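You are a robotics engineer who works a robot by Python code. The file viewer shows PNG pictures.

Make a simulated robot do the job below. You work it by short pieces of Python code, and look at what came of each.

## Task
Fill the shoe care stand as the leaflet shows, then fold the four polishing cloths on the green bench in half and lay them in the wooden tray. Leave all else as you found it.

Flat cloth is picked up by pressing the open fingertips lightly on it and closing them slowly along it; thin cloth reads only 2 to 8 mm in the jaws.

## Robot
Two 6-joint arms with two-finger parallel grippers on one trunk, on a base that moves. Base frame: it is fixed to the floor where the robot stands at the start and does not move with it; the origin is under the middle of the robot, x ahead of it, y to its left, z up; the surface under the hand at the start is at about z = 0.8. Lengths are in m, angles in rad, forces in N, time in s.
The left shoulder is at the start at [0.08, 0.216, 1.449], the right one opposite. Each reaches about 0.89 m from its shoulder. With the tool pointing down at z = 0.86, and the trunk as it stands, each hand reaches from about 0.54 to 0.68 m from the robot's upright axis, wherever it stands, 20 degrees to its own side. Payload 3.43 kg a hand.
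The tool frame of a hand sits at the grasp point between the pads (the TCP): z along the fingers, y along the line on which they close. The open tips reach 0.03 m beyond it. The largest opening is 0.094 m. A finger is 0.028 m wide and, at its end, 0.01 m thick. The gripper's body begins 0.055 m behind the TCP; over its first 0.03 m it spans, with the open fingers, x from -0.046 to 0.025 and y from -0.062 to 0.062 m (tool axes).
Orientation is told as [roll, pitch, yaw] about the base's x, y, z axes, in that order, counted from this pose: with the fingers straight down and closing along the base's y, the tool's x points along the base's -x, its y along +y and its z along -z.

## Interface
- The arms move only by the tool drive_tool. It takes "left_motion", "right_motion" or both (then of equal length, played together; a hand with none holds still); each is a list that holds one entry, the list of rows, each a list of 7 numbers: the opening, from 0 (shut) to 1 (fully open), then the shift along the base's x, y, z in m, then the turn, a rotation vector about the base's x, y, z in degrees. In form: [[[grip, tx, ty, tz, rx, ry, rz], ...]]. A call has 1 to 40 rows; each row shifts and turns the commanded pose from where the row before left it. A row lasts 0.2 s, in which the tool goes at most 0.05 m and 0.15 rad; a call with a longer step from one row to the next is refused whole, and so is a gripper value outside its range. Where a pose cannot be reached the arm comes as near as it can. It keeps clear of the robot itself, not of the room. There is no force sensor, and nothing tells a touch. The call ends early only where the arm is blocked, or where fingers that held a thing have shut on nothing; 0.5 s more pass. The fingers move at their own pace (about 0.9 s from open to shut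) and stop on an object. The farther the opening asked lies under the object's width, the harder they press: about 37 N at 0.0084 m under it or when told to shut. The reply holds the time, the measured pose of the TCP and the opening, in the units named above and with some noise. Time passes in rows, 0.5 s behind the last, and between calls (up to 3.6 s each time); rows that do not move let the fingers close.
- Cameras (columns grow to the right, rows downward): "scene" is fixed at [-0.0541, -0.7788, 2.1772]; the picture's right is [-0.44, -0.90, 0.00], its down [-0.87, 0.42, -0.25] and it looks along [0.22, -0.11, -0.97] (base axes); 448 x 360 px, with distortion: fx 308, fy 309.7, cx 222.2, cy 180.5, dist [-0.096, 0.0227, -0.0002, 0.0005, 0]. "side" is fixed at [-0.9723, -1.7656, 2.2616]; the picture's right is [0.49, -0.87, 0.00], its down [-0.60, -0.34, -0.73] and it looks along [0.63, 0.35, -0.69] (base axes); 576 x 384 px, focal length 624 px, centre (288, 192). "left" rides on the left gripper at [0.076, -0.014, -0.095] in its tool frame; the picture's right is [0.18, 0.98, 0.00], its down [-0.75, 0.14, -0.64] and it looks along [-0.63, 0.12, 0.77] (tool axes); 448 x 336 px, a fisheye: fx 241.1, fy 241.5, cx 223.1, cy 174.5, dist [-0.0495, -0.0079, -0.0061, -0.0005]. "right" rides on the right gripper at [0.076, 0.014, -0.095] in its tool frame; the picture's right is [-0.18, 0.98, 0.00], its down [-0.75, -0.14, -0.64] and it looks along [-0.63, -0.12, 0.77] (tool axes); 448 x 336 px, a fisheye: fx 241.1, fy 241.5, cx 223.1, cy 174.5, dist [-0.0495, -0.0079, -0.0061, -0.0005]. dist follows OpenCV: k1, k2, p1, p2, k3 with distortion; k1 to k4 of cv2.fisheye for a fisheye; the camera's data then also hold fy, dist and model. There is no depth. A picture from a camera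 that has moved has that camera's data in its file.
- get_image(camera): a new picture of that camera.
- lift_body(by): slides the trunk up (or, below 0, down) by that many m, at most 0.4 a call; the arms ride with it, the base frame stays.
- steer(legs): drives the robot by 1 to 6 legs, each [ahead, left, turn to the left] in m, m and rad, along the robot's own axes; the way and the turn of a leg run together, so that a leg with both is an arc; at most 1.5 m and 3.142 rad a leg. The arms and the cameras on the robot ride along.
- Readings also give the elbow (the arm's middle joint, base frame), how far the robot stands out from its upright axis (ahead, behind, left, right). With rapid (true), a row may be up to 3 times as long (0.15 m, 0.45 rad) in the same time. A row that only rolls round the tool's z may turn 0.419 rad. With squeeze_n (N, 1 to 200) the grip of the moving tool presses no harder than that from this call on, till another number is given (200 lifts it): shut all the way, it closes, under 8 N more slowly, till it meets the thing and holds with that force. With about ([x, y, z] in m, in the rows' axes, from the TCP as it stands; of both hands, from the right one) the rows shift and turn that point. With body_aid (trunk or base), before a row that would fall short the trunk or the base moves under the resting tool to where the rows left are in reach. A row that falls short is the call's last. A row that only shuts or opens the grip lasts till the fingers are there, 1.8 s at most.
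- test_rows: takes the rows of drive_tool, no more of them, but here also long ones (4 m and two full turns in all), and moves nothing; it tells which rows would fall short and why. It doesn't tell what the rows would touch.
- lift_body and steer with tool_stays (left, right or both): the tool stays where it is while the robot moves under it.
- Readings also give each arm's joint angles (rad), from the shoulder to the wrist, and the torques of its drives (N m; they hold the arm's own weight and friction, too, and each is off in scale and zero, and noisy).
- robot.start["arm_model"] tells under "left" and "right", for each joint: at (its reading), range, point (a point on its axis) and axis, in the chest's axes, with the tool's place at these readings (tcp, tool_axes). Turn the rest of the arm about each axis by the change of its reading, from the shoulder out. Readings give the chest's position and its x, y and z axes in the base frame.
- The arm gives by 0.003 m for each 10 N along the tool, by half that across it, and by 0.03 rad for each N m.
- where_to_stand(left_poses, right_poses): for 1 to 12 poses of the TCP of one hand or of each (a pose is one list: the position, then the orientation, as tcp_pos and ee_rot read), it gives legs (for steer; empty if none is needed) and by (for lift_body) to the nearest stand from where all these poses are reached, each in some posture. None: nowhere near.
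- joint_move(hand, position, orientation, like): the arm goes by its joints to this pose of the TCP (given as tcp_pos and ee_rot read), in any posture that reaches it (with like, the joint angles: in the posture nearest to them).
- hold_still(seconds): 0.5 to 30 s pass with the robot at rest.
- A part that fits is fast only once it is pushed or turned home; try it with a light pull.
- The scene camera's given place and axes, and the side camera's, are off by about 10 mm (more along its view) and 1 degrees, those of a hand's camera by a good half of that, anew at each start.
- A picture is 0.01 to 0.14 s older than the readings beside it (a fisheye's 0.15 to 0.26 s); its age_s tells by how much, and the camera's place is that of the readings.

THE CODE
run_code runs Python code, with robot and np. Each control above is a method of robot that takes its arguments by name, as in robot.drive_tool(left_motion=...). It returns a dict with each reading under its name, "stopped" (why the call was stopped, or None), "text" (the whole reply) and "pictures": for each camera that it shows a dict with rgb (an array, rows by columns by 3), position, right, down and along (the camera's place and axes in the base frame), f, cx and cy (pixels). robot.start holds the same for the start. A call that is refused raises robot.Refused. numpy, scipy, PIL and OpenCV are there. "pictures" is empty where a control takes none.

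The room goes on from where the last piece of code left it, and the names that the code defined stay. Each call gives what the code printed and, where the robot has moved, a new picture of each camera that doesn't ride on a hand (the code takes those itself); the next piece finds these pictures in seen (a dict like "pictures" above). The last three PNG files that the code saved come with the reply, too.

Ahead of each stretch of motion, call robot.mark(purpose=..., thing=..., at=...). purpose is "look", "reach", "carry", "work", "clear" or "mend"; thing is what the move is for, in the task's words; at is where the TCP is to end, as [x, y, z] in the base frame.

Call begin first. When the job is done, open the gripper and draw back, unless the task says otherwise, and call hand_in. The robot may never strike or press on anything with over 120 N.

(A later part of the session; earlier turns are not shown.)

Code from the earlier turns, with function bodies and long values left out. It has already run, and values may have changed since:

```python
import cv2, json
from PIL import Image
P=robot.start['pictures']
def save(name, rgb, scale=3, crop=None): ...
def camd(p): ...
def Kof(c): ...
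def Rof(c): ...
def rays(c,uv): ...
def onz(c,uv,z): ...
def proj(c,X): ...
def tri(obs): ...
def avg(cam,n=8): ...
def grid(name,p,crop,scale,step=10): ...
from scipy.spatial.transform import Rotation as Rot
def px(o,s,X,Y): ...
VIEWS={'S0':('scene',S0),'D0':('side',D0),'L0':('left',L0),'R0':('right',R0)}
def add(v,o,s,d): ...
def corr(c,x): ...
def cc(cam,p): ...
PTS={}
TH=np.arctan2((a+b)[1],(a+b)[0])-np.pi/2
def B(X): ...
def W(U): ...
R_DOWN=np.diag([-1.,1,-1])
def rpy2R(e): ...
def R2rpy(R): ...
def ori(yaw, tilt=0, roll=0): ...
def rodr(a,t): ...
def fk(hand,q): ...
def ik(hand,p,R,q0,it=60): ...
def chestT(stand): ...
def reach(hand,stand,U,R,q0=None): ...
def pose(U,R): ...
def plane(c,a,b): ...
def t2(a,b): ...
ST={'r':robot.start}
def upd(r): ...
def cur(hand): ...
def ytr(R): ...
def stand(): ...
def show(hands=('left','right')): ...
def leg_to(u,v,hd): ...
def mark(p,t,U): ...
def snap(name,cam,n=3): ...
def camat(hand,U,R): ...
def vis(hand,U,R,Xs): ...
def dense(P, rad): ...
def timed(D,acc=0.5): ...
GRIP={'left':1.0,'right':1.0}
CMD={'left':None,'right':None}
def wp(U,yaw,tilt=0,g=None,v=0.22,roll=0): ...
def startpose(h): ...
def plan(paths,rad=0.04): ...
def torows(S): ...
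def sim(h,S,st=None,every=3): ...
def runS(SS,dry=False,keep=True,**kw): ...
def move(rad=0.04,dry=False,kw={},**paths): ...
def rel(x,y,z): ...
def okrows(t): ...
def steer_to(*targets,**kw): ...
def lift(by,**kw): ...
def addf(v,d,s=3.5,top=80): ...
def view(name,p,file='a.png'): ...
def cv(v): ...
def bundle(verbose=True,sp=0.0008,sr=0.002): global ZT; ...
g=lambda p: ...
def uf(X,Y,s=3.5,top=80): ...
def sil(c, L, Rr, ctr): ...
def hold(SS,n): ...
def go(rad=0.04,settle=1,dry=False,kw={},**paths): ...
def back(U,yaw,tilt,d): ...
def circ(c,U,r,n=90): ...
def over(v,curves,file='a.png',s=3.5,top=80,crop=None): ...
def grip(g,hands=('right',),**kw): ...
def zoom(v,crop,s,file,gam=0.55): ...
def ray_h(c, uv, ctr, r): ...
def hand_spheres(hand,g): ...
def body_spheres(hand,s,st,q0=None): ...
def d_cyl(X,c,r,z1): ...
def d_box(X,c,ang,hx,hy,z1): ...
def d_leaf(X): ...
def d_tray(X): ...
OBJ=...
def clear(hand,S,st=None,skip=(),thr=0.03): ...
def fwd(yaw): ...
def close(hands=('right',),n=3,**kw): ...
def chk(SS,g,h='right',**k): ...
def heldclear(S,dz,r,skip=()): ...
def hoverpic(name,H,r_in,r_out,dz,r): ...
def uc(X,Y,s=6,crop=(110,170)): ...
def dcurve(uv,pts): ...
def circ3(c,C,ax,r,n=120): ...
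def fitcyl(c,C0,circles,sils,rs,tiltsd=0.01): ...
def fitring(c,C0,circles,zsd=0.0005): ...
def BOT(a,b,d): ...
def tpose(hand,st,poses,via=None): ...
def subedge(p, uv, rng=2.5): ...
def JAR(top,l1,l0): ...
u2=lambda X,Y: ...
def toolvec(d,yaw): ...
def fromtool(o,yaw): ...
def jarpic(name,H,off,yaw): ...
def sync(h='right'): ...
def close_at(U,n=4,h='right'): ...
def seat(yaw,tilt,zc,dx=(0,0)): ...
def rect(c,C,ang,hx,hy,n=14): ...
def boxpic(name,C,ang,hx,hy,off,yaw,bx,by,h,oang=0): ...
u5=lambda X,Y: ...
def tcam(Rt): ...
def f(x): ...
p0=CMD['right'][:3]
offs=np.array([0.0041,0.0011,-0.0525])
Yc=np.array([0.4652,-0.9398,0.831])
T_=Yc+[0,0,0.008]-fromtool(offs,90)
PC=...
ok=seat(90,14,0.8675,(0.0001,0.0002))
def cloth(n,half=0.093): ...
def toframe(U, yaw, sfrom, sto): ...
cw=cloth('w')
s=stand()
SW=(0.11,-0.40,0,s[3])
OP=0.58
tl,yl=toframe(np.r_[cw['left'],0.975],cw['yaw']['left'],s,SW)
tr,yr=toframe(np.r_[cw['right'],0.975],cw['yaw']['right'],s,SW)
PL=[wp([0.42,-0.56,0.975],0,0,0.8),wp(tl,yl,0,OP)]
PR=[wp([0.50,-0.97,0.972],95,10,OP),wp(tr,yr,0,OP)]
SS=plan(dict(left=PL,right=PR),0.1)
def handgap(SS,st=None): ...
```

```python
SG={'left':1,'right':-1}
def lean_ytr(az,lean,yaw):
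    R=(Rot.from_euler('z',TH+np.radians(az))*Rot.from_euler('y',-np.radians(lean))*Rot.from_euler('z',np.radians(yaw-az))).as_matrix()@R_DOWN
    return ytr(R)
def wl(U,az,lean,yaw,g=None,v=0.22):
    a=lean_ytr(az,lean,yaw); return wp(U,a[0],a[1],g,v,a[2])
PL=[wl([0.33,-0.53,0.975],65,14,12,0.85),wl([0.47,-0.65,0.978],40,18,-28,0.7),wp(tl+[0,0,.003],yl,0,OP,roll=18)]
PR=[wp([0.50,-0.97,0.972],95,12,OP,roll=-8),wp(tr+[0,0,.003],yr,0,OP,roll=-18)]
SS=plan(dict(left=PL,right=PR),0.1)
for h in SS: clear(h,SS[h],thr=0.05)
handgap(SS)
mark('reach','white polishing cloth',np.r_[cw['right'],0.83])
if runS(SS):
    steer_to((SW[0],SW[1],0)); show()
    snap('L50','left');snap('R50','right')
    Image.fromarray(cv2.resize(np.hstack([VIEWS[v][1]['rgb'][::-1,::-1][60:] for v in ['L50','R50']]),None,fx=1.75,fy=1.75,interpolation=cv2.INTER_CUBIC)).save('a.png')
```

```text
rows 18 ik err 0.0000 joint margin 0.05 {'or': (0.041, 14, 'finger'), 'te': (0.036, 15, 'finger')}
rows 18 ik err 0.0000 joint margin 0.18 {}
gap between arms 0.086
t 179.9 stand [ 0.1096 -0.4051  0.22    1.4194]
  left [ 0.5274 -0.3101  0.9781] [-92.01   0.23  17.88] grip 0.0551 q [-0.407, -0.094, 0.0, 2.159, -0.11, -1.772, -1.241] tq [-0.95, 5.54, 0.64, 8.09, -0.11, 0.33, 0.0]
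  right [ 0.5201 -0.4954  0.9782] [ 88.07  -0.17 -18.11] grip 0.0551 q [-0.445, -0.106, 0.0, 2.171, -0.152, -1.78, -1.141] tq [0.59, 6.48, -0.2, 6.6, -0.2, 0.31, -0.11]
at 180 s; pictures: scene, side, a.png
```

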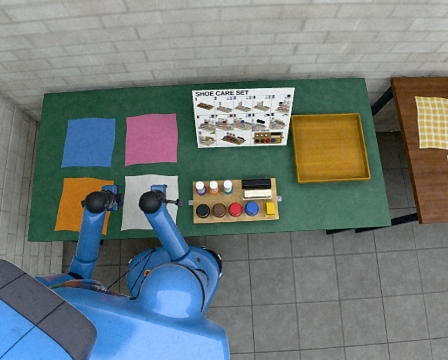

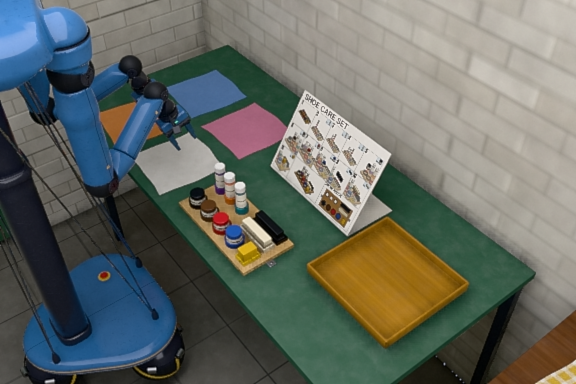

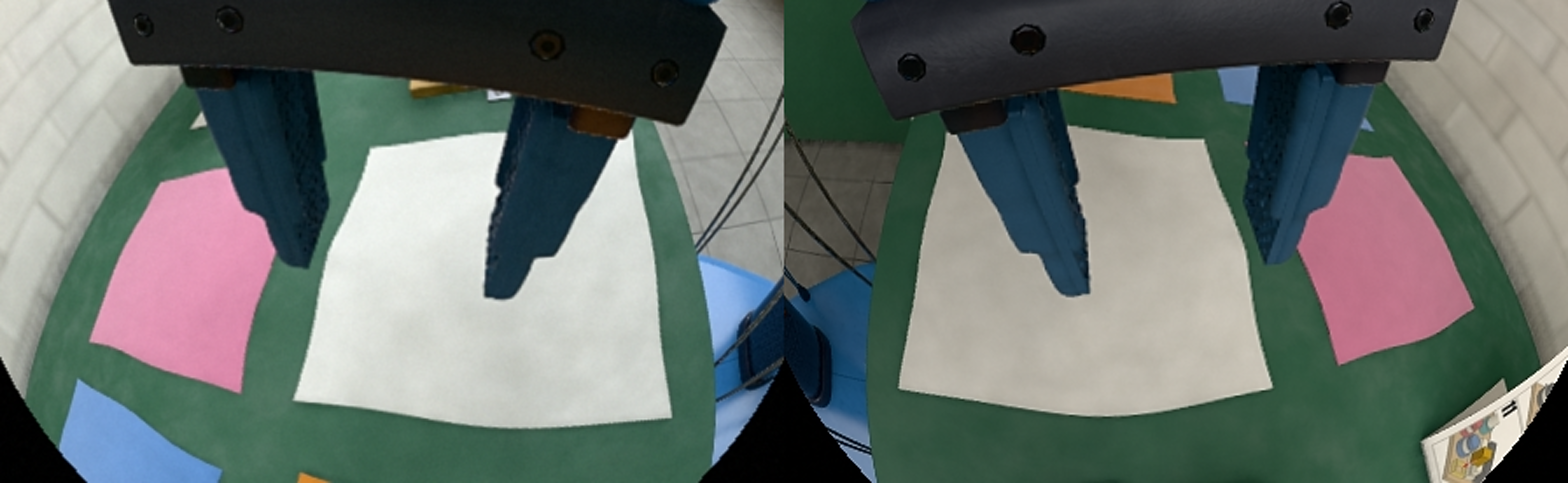

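```python
def above(c,z,v=0.15,dz=0.03):
    return {h:[wp(np.r_[c[h],z+dz],c['yaw'][h],0,OP,0.2),wp(np.r_[c[h],z],c['yaw'][h],0,OP,0.07)] for h in ('left','right')}
go(**above(cw,0.838),rad=0.02,settle=1)
TQ0={h:np.array(ST['r'][h+'_joint torques']) for h in SG}
def both(n,file='a.png'):
    snap('L'+n,'left');snap('R'+n,'right')
    Image.fromarray(cv2.resize(np.hstack([VIEWS[v][1]['rgb'][::-1,::-1][60:] for v in ['L'+n,'R'+n]]),None,fx=1.75,fy=1.75,interpolation=cv2.INTER_CUBIC)).save(file)
both('51')
```

```text
t 181.8 stand [ 0.1095 -0.4067  0.2328  1.4194]
  left [ 0.5276 -0.3068  0.8381] [-92.36  -0.     0.11] grip 0.0551 q [-0.333, 0.005, 0.0, 1.639, -0.002, -1.642, -1.283] tq [-0.75, 6.63, 0.92, 8.72, -0.03, -0.06, -0.01]
  right [ 0.5204 -0.493   0.8378] [87.55 -0.   -0.17] grip 0.0551 q [-0.37, -0.007, 0.0, 1.651, -0.002, -1.641, -1.155] tq [0.41, 8.28, -0.24, 6.92, -0.08, -0.06, -0.1]
at 182 s; pictures: scene, side, a.png
```

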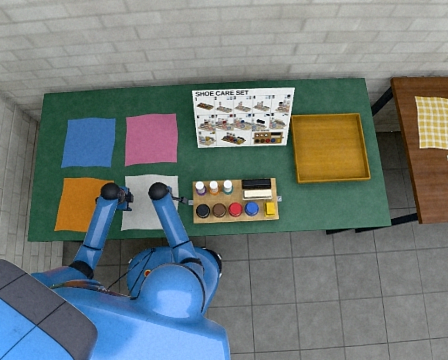

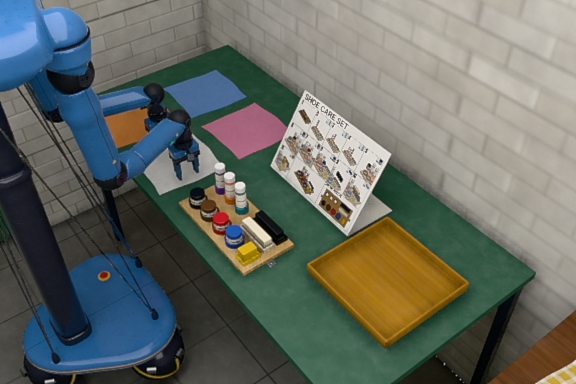

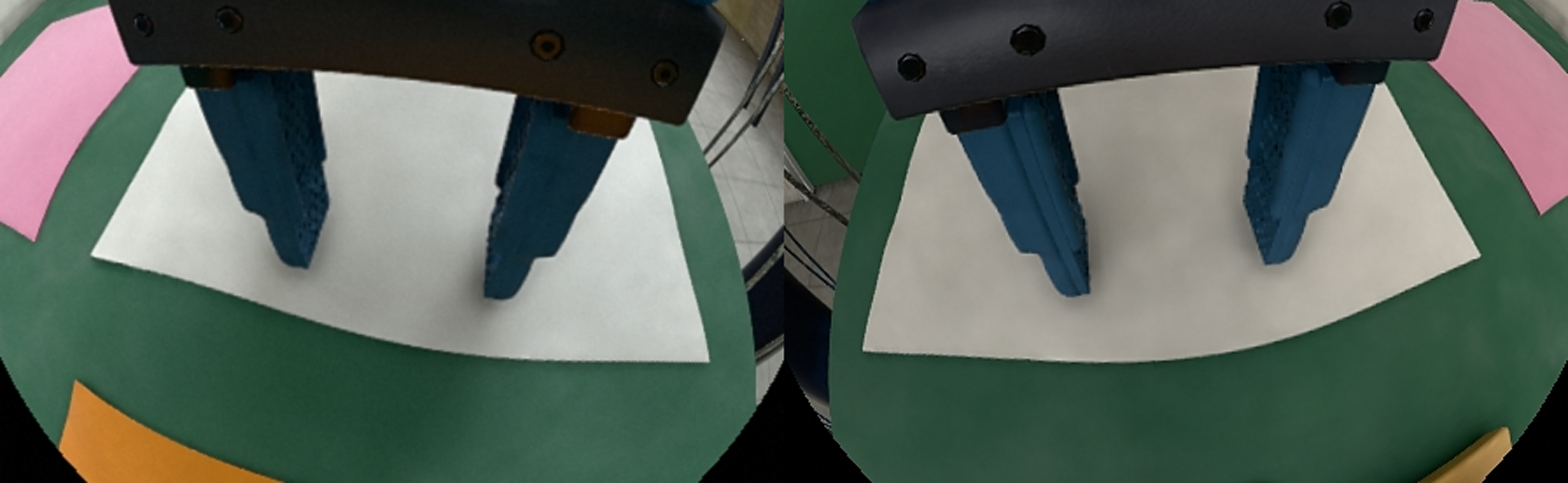

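```python
def force(h,tq0):
    q=ST['r'][h+'_joint angles']; p,R,pts,axs=fk(h,q); J=np.cross(axs,p-pts)[:,2]; d=tq0-np.array(ST['r'][h+'_joint torques']); i=[1,3]
    return float(J[i]@d[i]/(J[i]@J[i]))
for h in SG: sync(h)
go(**{h:[wp(np.r_[cw[h],0.8285],cw['yaw'][h],0,OP,0.025)] for h in SG},settle=0)
print({h:round(force(h,TQ0[h]),1) for h in SG})
```

```text
t 183.0 stand [ 0.1079 -0.4069  0.2381  1.4194]
  left [ 0.5287 -0.3071  0.8316] [-92.41  -0.29   0.17] grip 0.0538 q [-0.335, 0.012, 0.0, 1.607, -0.005, -1.62, -1.281] tq [-1.28, 4.62, 0.87, 5.38, 0.14, 0.19, 0.0]
  right [ 0.5207 -0.4924  0.8316] [87.67 -0.17 -0.11] grip 0.0541 q [-0.372, 0.0, 0.0, 1.621, -0.003, -1.621, -1.155] tq [0.13, 6.19, -0.19, 4.9, 0.1, 0.36, -0.06]
{'left': 7.7, 'right': 6.1}
at 183 s; pictures: scene, side
```

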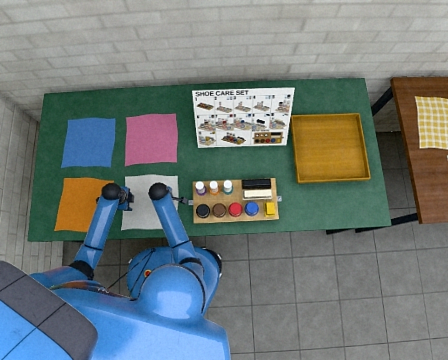

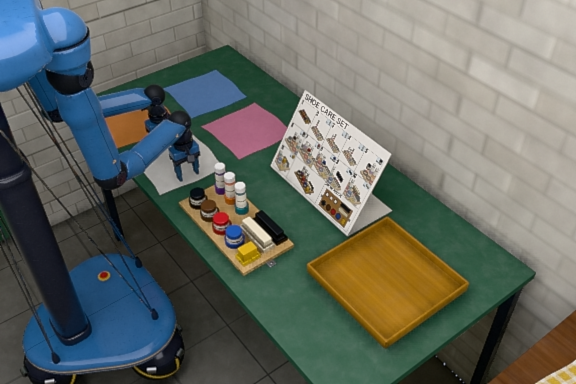

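```python
def pinch(hands=('left','right'),n=9):
    gs=list(np.linspace(GRIP[hands[0]],0.13,n)[1:])+[0.065,0,0,0,0]
    upd(robot.drive_tool(**{h+'_motion':[[[float(g),0,0,0,0,0,0] for g in gs]] for h in hands}))
    for h in hands: GRIP[h]=0.0
    show(hands)
mark('work','white polishing cloth',np.r_[cw['right'],0.83])
pinch(); both('52')
```

```text
t 192.6 stand [ 0.1079 -0.4067  0.2381  1.4194]
  left [ 0.5288 -0.3072  0.8316] [-92.24  -0.11   0.17] grip 0.007 q [-0.333, 0.012, 0.0, 1.609, -0.002, -1.618, -1.281] tq [-0.75, 5.28, 0.69, 5.54, -0.02, 0.11, -0.01]
  right [ 0.5215 -0.4916  0.8316] [87.55 -0.   -0.29] grip 0.0023 q [-0.37, 0.0, 0.0, 1.621, -0.002, -1.618, -1.154] tq [0.81, 5.59, -0.25, 4.35, -0.26, -0.32, -0.12]
at 193 s; pictures: scene, side, a.png
```

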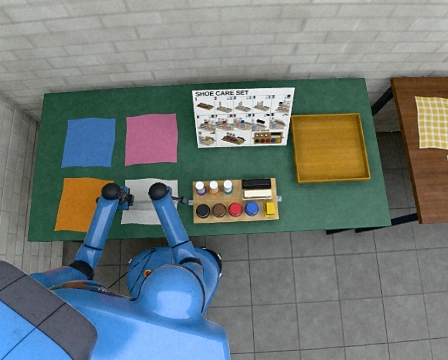

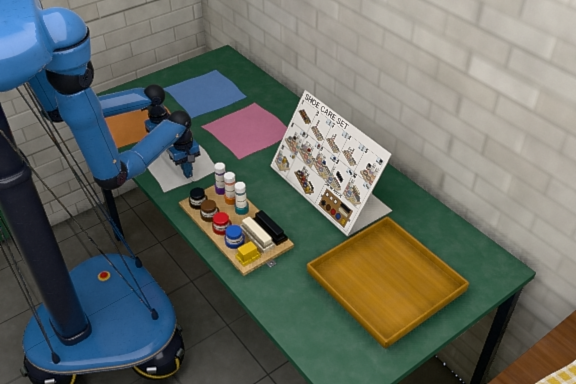

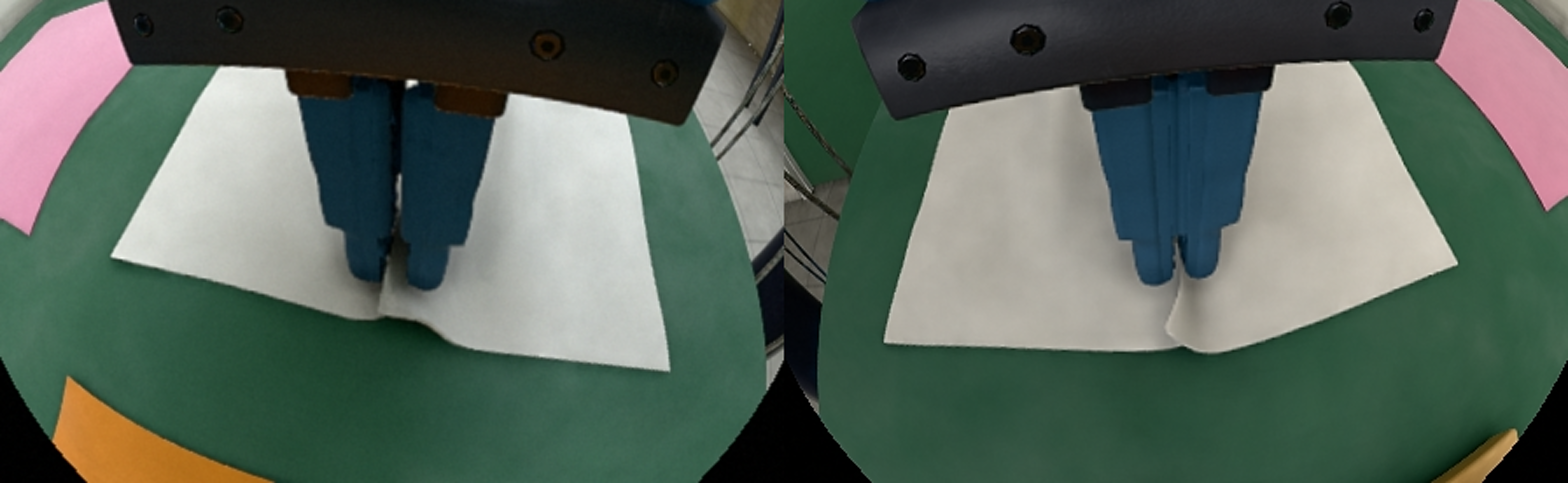

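```python
def ub(X,Y): 
    X=X-784 if X>784 else X
    return (447-(X/1.75-.5),335-60-(Y/1.75-.5))
for v,pts in [('L51',[(91,255),(710,362)]),('L52',[(111,257),(670,372)]),('R51',[(862,350),(1481,256)]),('R52',[(884,343),(1458,265)])]:
    print(v,B(onz(cv(v),[ub(*p) for p in pts],0.801))[:,:2].ravel())
Image.fromarray(cv2.resize(np.hstack([VIEWS[v][1]['rgb'][::-1,::-1][150:290,160:290] for v in ['L52','R52']]),None,fx=6,fy=6,interpolation=cv2.INTER_CUBIC)).save('a.png')
```

```text
L51 [ 0.6558 -0.2809  0.4026 -0.2674]
L52 [ 0.6384 -0.2809  0.4312 -0.265 ]
R51 [ 0.3918 -0.5173  0.6457 -0.5302]
R52 [ 0.4106 -0.5152  0.625  -0.5295]
at 193 s; pictures: a.png
```

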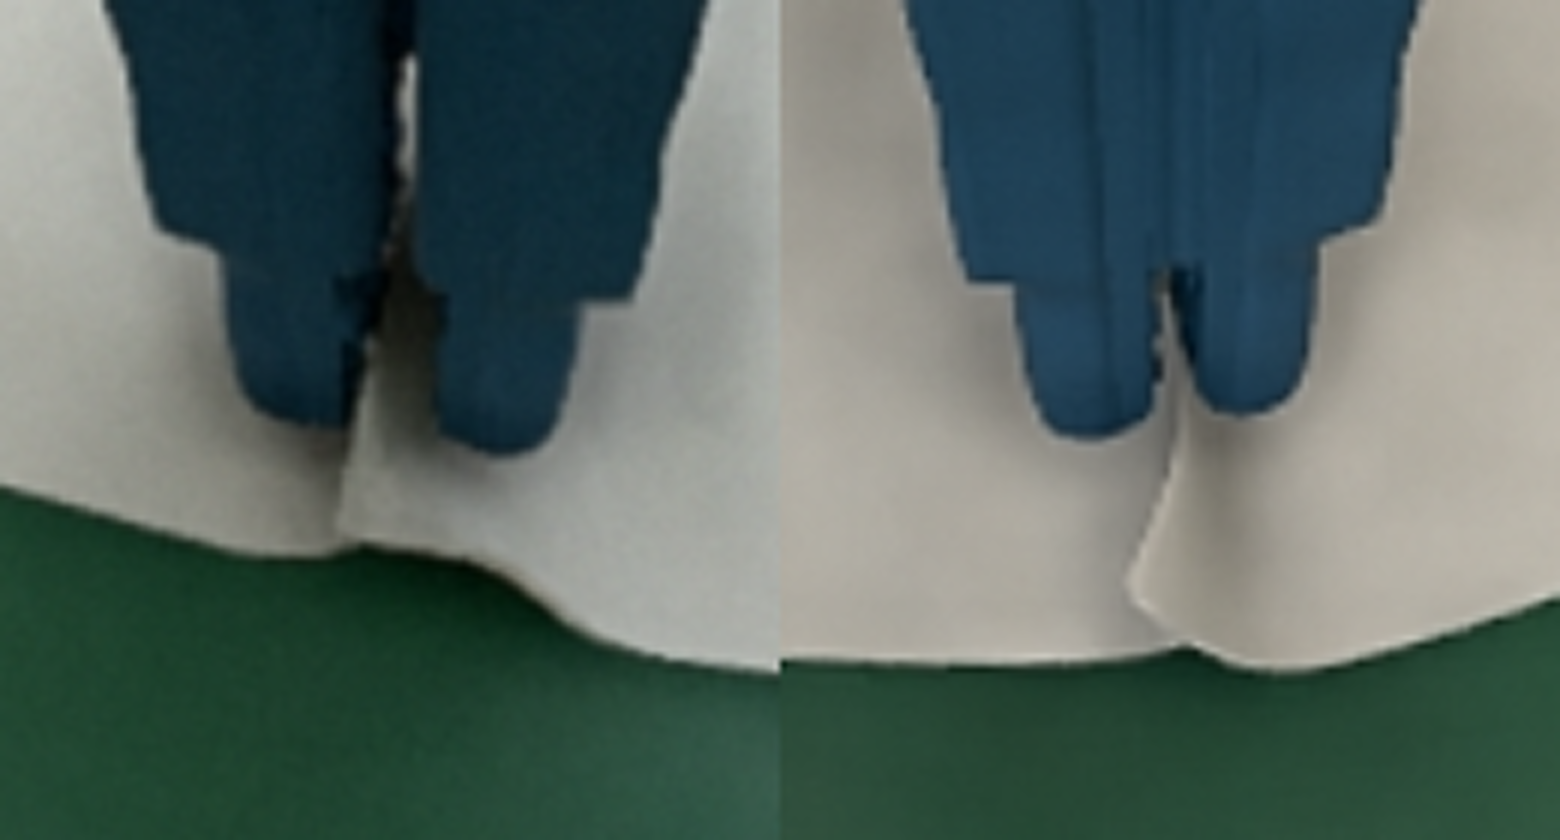

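```python
HALF=0.093
def pair(u,vc,z,lean,g=None,v=0.2,half=None,ang=0):
    half=half or HALF; e=fwd(90+ang)
    return {h:wp(np.array([u,vc,z])+SG[h]*half*e,-90*SG[h]+ang,0,g,v,roll=SG[h]*lean) for h in SG}
def pairs(*ps): return {h:[p[h] for p in ps] for h in SG}
def both_go(ps,rad=0.04,settle=1,test=False):
    SS=hold(plan(pairs(*ps),rad),settle)
    if test:
        for h in SS: clear(h,SS[h],thr=0.04)
        handgap(SS); print(robot.test_rows(**{h+'_motion':[torows(S)[:40]] for h,S in SS.items()})['text']); return
    ok=runS(SS); show(); return ok
a0=cw['yaw']['right']-90; vc=stand()[1]
ps=[pair(*cw['C'],0.85,0,v=0.04,ang=a0),pair(*cw['C'],0.95,8,v=0.09,ang=a0*0.5),pair(0.67,vc,0.985,25,v=0.14)]
both_go(ps,[0.005,0.04,0],test=True)
mark('work','white polishing cloth',[0.67,vc-HALF,0.985])
both_go(ps,[0.005,0.04,0],settle=2)
both('53')
def fixed(crop_s,crop_d,fs='b.png',fd='c.png',ss=7,sd=6):
    S=avg('scene',4);D=avg('side',4); VIEWS['Sx']=('scene',S);VIEWS['Dx']=('side',D)
    if crop_s: grid(fs,S,crop_s,ss)
    if crop_d: grid(fd,D,crop_d,sd)
fixed(None,(110,50,310,220))
```

```text
rows 15 ik err 0.0000 joint margin 0.18 {'bench': (-0.002, 0, 'finger')}
rows 15 ik err 0.0000 joint margin 0.17 {'bench': (-0.002, 0, 'finger')}
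gap between arms 0.086
every row is in reach
t 196.3 stand [ 0.1095 -0.4068  0.2328  1.4194]
  left [ 0.6706 -0.3143  0.9847] [-89.95  -0.11  24.92] grip 0.0031 q [-0.307, 0.206, 0.0, 1.794, -0.129, -1.583, -1.295] tq [-0.71, 11.28, 0.58, 8.67, -0.24, 0.41, -0.02]
  right [ 0.6701 -0.4993  0.9845] [ 90.07   0.11 -25.1 ] grip 0.0023 q [-0.298, 0.199, 0.0, 1.803, -0.126, -1.581, -1.297] tq [0.68, 12.1, -0.22, 6.93, -0.26, 0.44, -0.1]
at 197 s; pictures: scene, side, a.png, c.png
```

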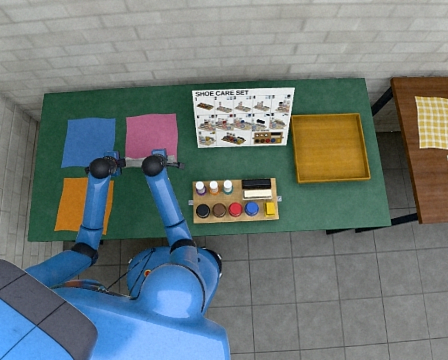

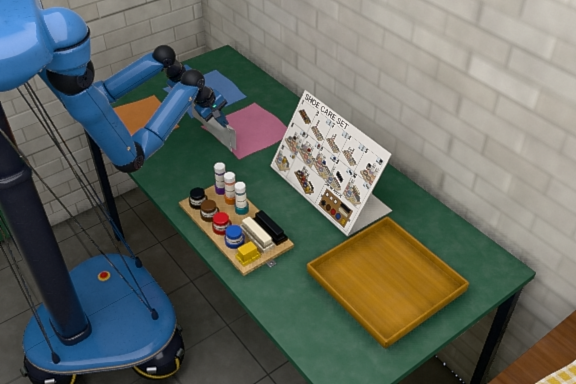

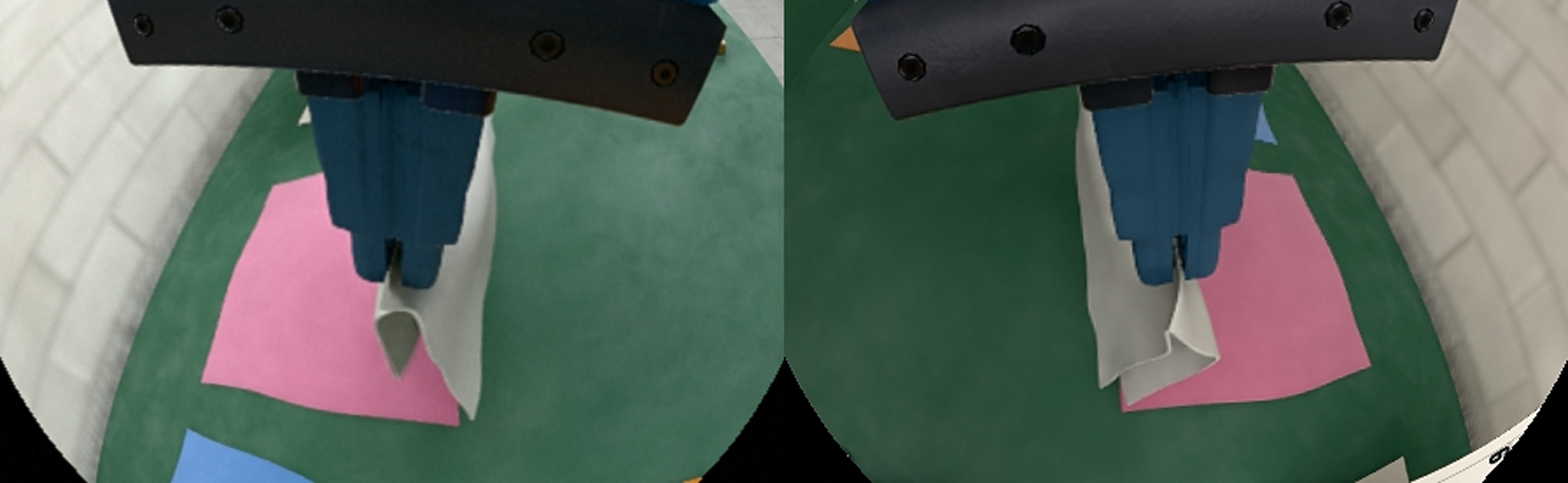

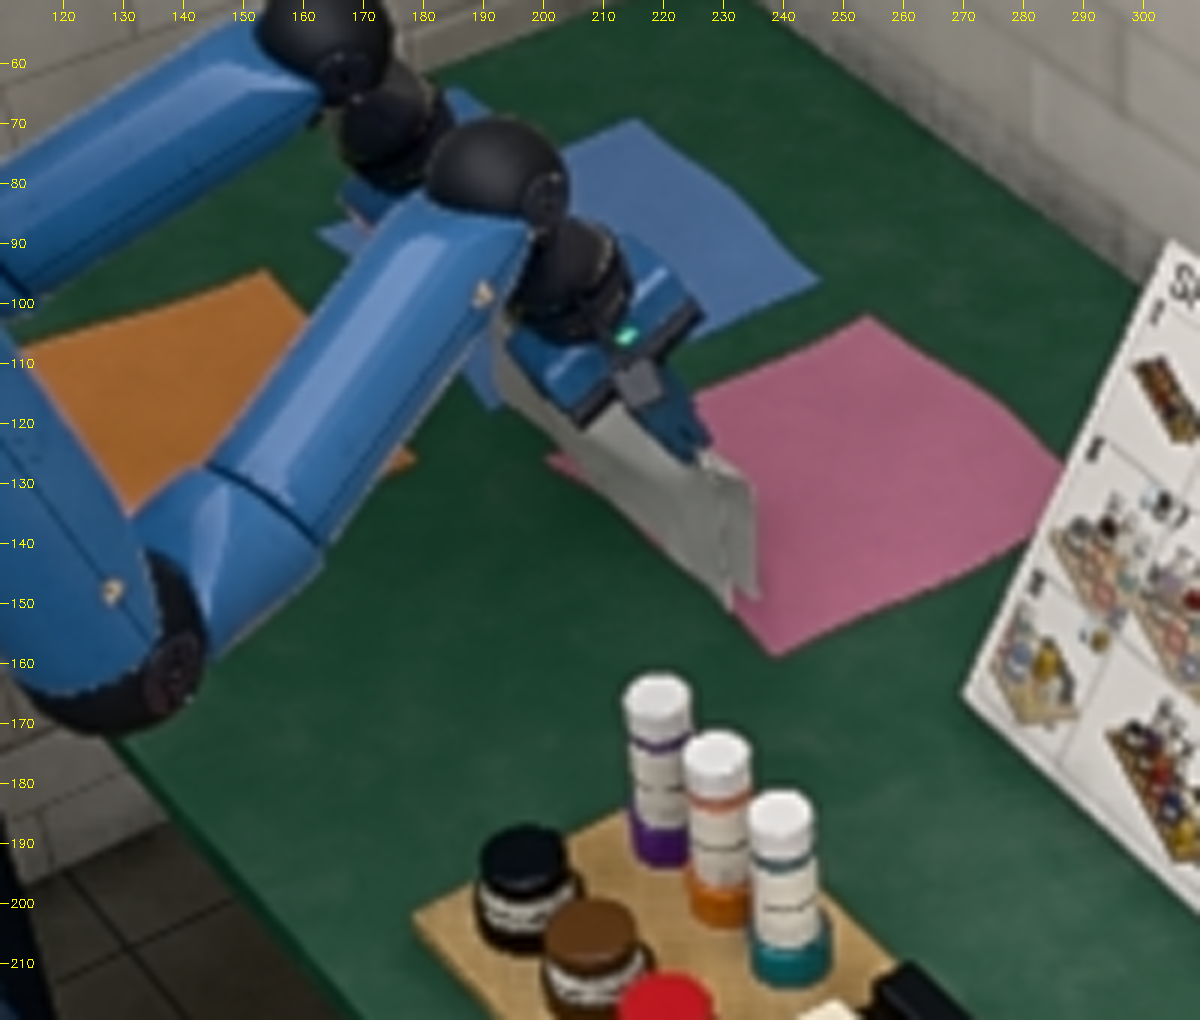

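```python
VT=-1.2505
mark('carry','white polishing cloth',[0.67,VT-HALF,0.985])
steer_to((0.11,VT,0)); show()
both('54')
c=cv('R18'); 
print('floor?',[ (z,B(onz(c,[uf(300,770),uf(600,718)],z))[:,:2].ravel()) for z in (0.804,0.808,0.812)])
print('rim',B(onz(c,[uf(300,655),uf(590,605),uf(300,642),uf(620,588)],0.833))[:,:2].ravel())
c=cv('R40'); u5b=lambda X,Y: uc(X,Y,5,(100,100))
print([ (z,B(onz(c,[u5b(400,1035),u5b(900,912)],z))[:,:2].ravel()) for z in (0.804,0.808,0.812)],B(onz(c,[u5b(400,825),u5b(400,885)],0.833)))
```

```text
t 202.4 stand [ 0.1091 -1.2396 -0.111   1.4194]
  left [ 0.6707 -1.151   0.9847] [-90.24  -0.    24.92] grip 0.0031 q [-0.307, 0.206, 0.0, 1.794, -0.127, -1.583, -1.295] tq [-0.67, 10.45, 0.69, 8.58, -0.2, 0.44, -0.08]
  right [ 0.6694 -1.3362  0.9849] [ 89.67  -0.   -24.98] grip 0.0023 q [-0.297, 0.199, 0.0, 1.803, -0.126, -1.583, -1.299] tq [0.6, 12.64, -0.21, 6.76, -0.42, 0.42, -0.09]
floor? [(0.804, array([ 0.9041, -1.342 ,  0.9046, -1.4064])), (0.808, array([ 0.901 , -1.3443,  0.9015, -1.4067])), (0.812, array([ 0.8979, -1.3466,  0.8984, -1.407 ]))]
rim [ 0.9077 -1.3578  0.9059 -1.4118  0.911  -1.3576  0.9081 -1.4175]
[(0.804, array([ 0.9013, -1.1785,  0.9022, -1.2321])), (0.808, array([ 0.8998, -1.179 ,  0.9007, -1.2309])), (0.812, array([ 0.8983, -1.1796,  0.8991, -1.2297]))] [[ 0.9103 -1.1857  0.833 ]
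 [ 0.9044 -1.1848  0.833 ]]
at 203 s; pictures: scene, side, a.png
```

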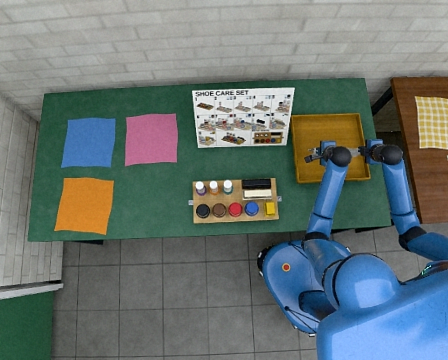

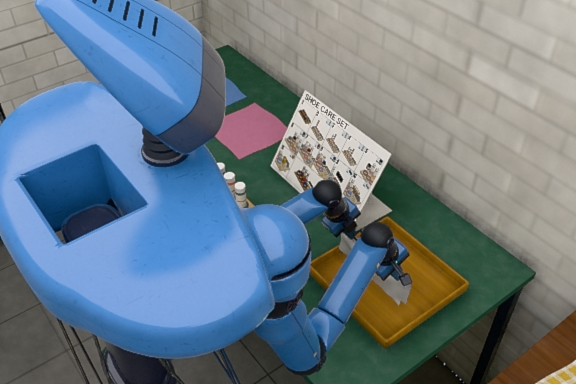

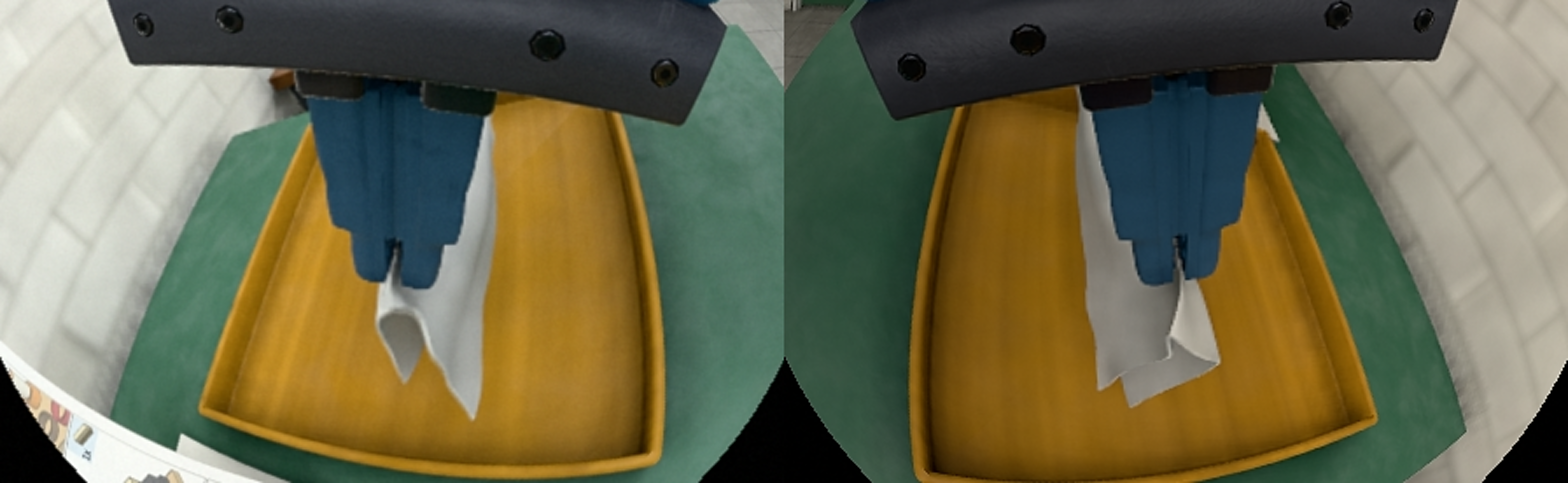

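```python
def tipp(u,z,lean,g=None,v=0.2,vc=None,half=None):
    a=np.radians(lean); return pair(u-0.03*np.sin(a),VT if vc is None else vc,z+0.03*np.cos(a),lean,g,v,half)
def laypath(ue,zf,lean=35):
    return [tipp(ue-0.03,0.957,lean,v=0.16),tipp(ue+0.010,zf+0.132,lean,v=0.08),tipp(ue,zf+0.112,lean,v=0.05),tipp(ue-0.023,zf+0.096,lean,v=0.06),tipp(ue-0.055,zf+0.069,lean,v=0.07),tipp(ue-0.085,zf+0.038,lean,v=0.07),tipp(ue-0.107,zf+0.013,lean,v=0.05)]
ps=laypath(0.885,0.806); RAD=[0.03,0.012,0.01,0.015,0.015,0.015,0]
both_go(ps,RAD,test=True)
```

```text
rows 24 ik err 0.0000 joint margin 0.43 {'bench': (0.015, 24, 'finger')}
rows 24 ik err 0.0000 joint margin 0.42 {'bench': (0.015, 24, 'finger')}
gap between arms 0.085
every row is in reach
at 203 s; pictures: scene, side
```

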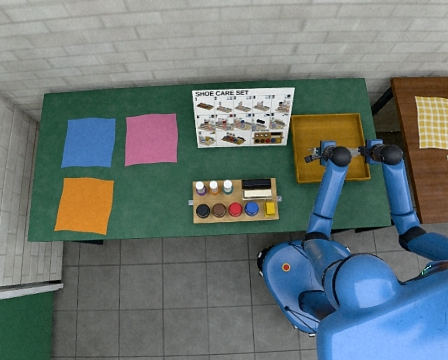

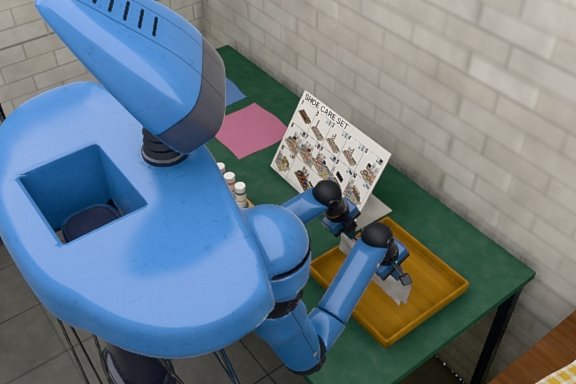

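```python
CAMOFF={}
for h in SG:
    p=P[h]; R=rpy2R(robot.start[h+'_ee_rot']); CAMOFF[h]=(R.T@(p['position']-np.array(robot.start[h+'_tcp_pos'])),R.T@Rof(p).T)
def fresh():
    for h in SG:
        p=robot.get_image(camera=h)['pictures'][h]; R=Rof(p).T@CAMOFF[h][1].T; u_,_,vt=np.linalg.svd(R); R=u_@vt
        t=B(p['position']-R@CAMOFF[h][0]); print(h,'moved since reading',(t-cur(h)[0]).round(4)); CMD[h]=np.r_[t,ytr(R)]
fresh()
mark('carry','white polishing cloth',[0.76,VT-HALF,0.843])
both_go(ps,RAD,settle=1)
both('55'); fixed((280,100,390,195),(300,190,480,350),ss=10,sd=7)
```

```text
left moved since reading [-0.0004 -0.0023  0.    ]
right moved since reading [-0.0004 -0.0015  0.0002]
t 207.8 stand [ 0.109  -1.241  -0.1162  1.4194]
  left [ 0.7612 -1.1564  0.8441] [-89.95  -0.    35.29] grip 0.0031 q [-0.279, 0.363, 0.0, 1.065, -0.216, -0.841, -1.192] tq [-0.52, 13.2, 0.6, 8.14, -0.43, 0.32, 0.05]
  right [ 0.761  -1.3427  0.8434] [ 89.84  -0.   -34.89] grip 0.0023 q [-0.248, 0.353, 0.0, 1.079, -0.19, -0.848, -1.237] tq [1.05, 15.44, -0.27, 6.87, -0.52, 0.55, -0.06]
at 208 s; pictures: scene, side, a.png, b.png, c.png
```

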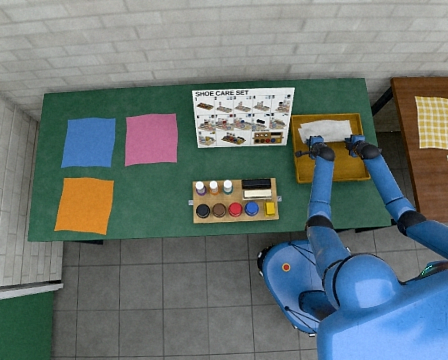

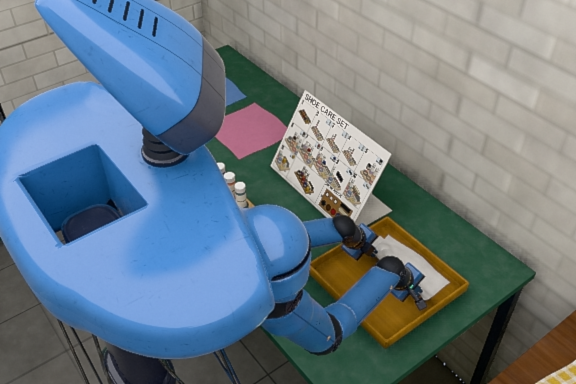

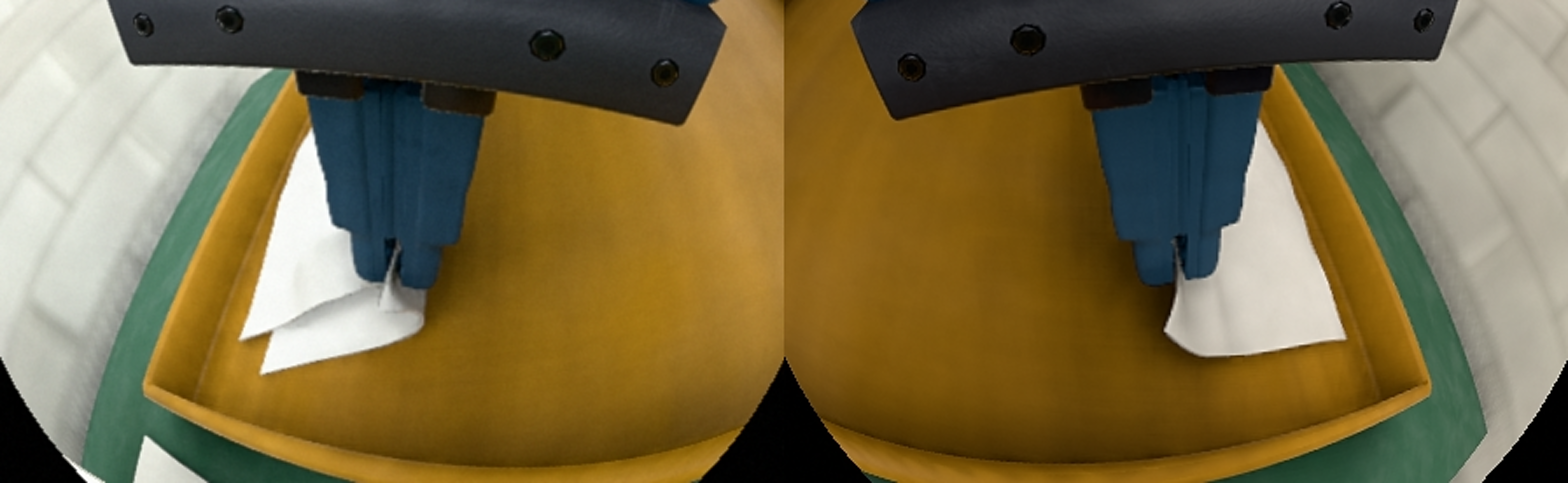

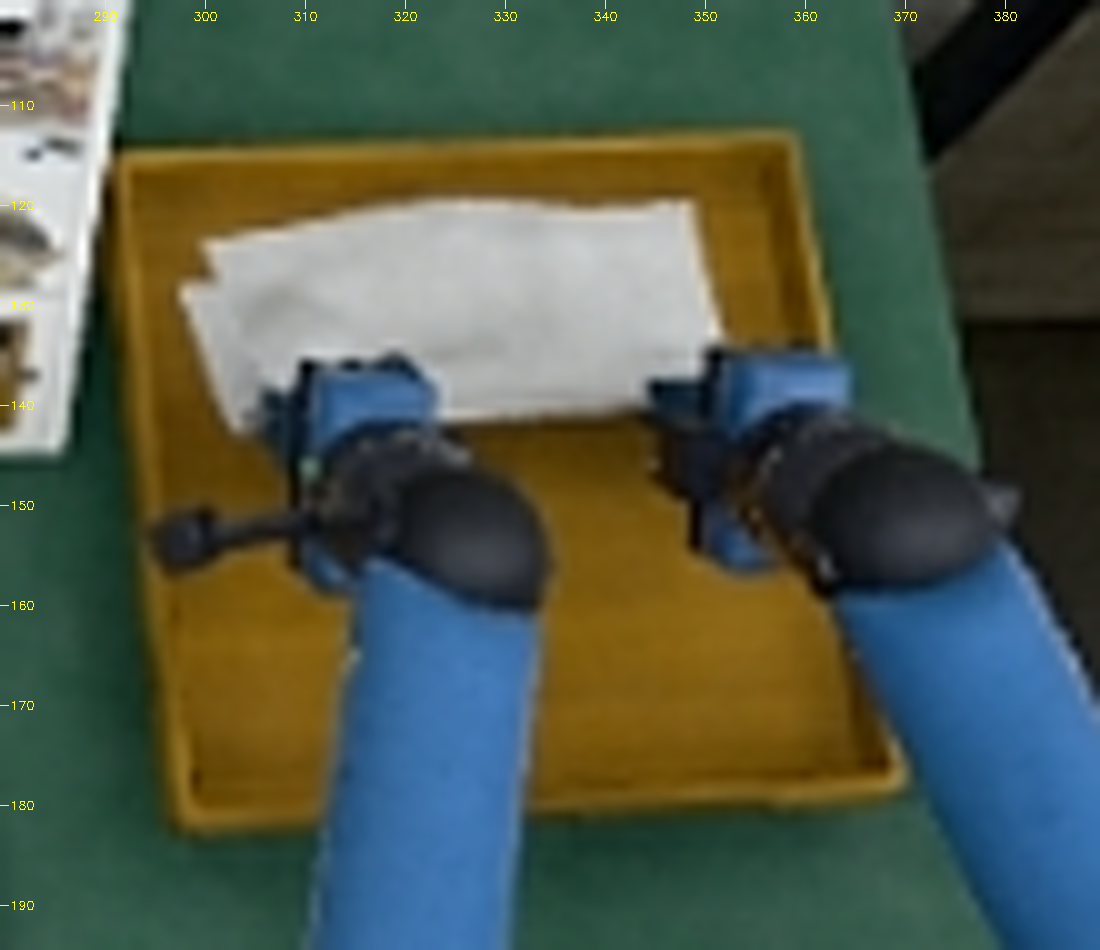

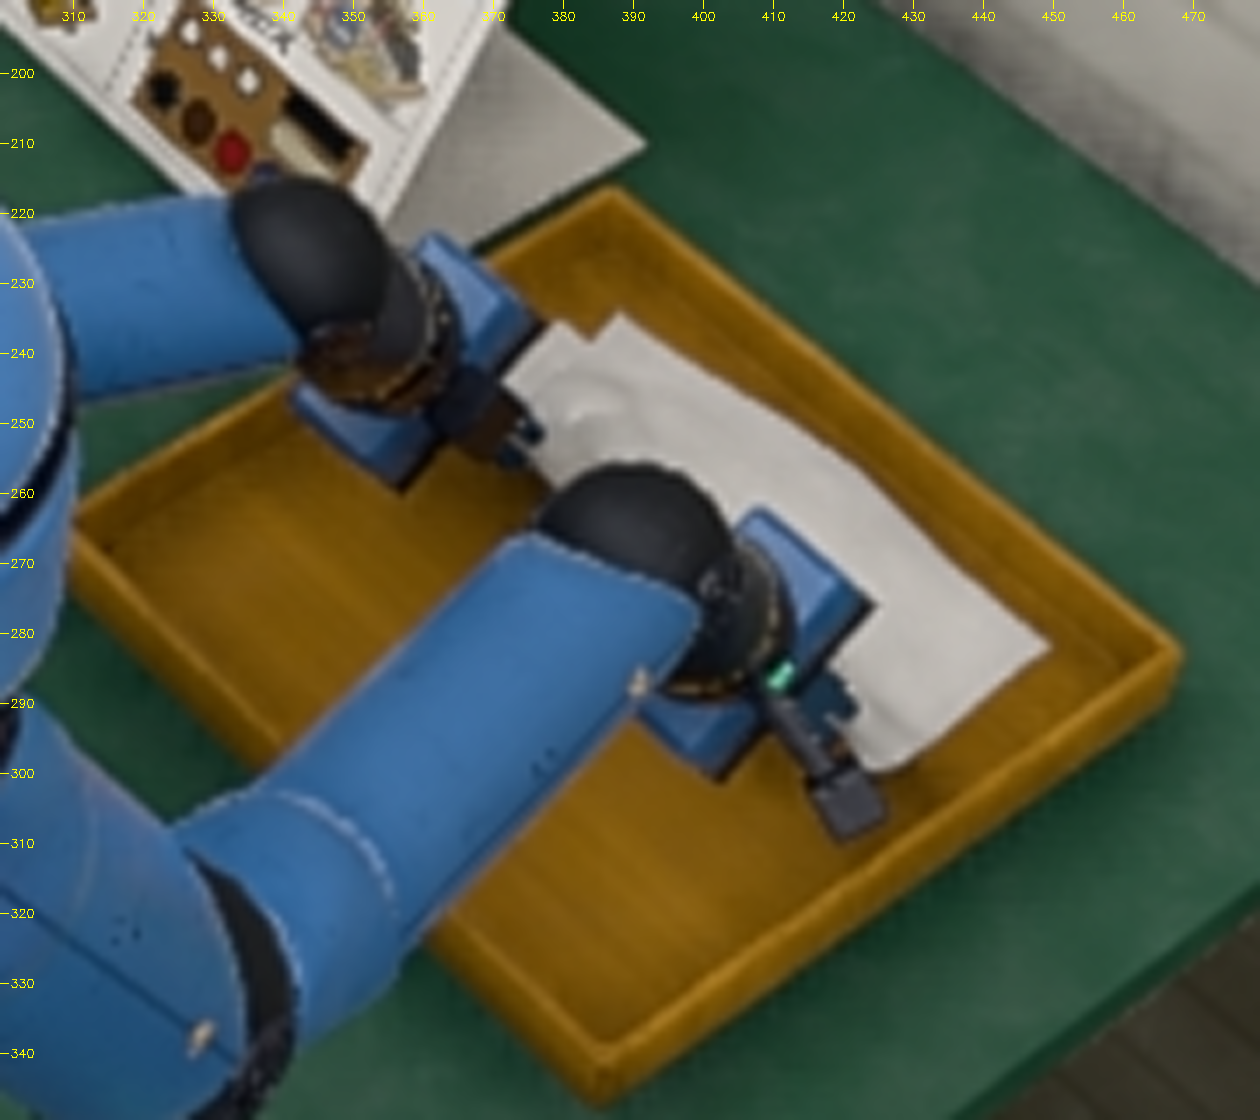

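```python
def release_and_rise(cn,sto,u_t,z_t,lean=35,ztrav=0.978,leant=18):
    grip(0.24,('left','right'))
    a=np.radians(lean); s=stand(); paths={}
    for h in SG:
        p0=CMD[h][:3]; t,y=toframe(np.r_[cn[h],ztrav],cn['yaw'][h],s,(sto[0],sto[1],0,s[3]))
        paths[h]=[wp(p0+0.035*np.array([-np.sin(a),0,np.cos(a)]),-90*SG[h],0,0.24,0.05,roll=SG[h]*lean),
                  wp(p0+[-0.045,0,0.085],-90*SG[h],0,0.35,0.15,roll=SG[h]*(lean-5)),wp(t,y,0,OP,0.2,roll=SG[h]*leant)]
    SS=hold(plan(paths,[0.01,0.04,0]),0)
    for h in SS: clear(h,SS[h],thr=0.03)
    ok=runS(SS); show(); return ok
co=cloth('o'); SO=(0.10,-0.089)
mark('clear','white polishing cloth',[0.525,VT-HALF,0.978])
release_and_rise(co,SO,0,0)
both('56'); fixed((280,100,390,195),(300,190,480,350),ss=10,sd=7)
```

```text
t 208.6 stand [ 0.109  -1.241  -0.1162  1.4194]
  left [ 0.7615 -1.1563  0.8434] [-89.84  -0.    35.18] grip 0.0221 q [-0.279, 0.365, 0.0, 1.061, -0.218, -0.841, -1.192] tq [-0.93, 13.86, 0.46, 8.69, -0.23, 0.58, -0.01]
  right [ 0.7614 -1.3429  0.8441] [ 89.84  -0.   -34.89] grip 0.0224 q [-0.248, 0.354, 0.0, 1.08, -0.19, -0.85, -1.239] tq [0.14, 14.74, -0.28, 7.12, -0.28, 0.66, -0.07]
rows 12 ik err 0.0000 joint margin 0.25 {'bench': (0.008, 0, 'finger')}
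rows 12 ik err 0.0000 joint margin 0.22 {'bench': (0.008, 0, 'finger')}
t 211.5 stand [ 0.1091 -1.241  -0.1162  1.4194]
  left [ 0.5442 -1.148   0.9784] [-96.14   0.29  18.51] grip 0.053 q [-0.374, -0.061, 0.0, 2.124, -0.08, -1.751, -1.328] tq [-0.37, 6.52, 0.42, 8.08, -0.02, 0.26, 0.0]
  right [ 0.5244 -1.3342  0.978 ] [ 84.06  -0.17 -17.99] grip 0.0533 q [-0.445, -0.087, 0.0, 2.152, -0.168, -1.792, -1.082] tq [0.92, 7.23, -0.21, 6.31, -0.14, 0.2, -0.15]
at 212 s; pictures: scene, side, a.png, b.png, c.png
```

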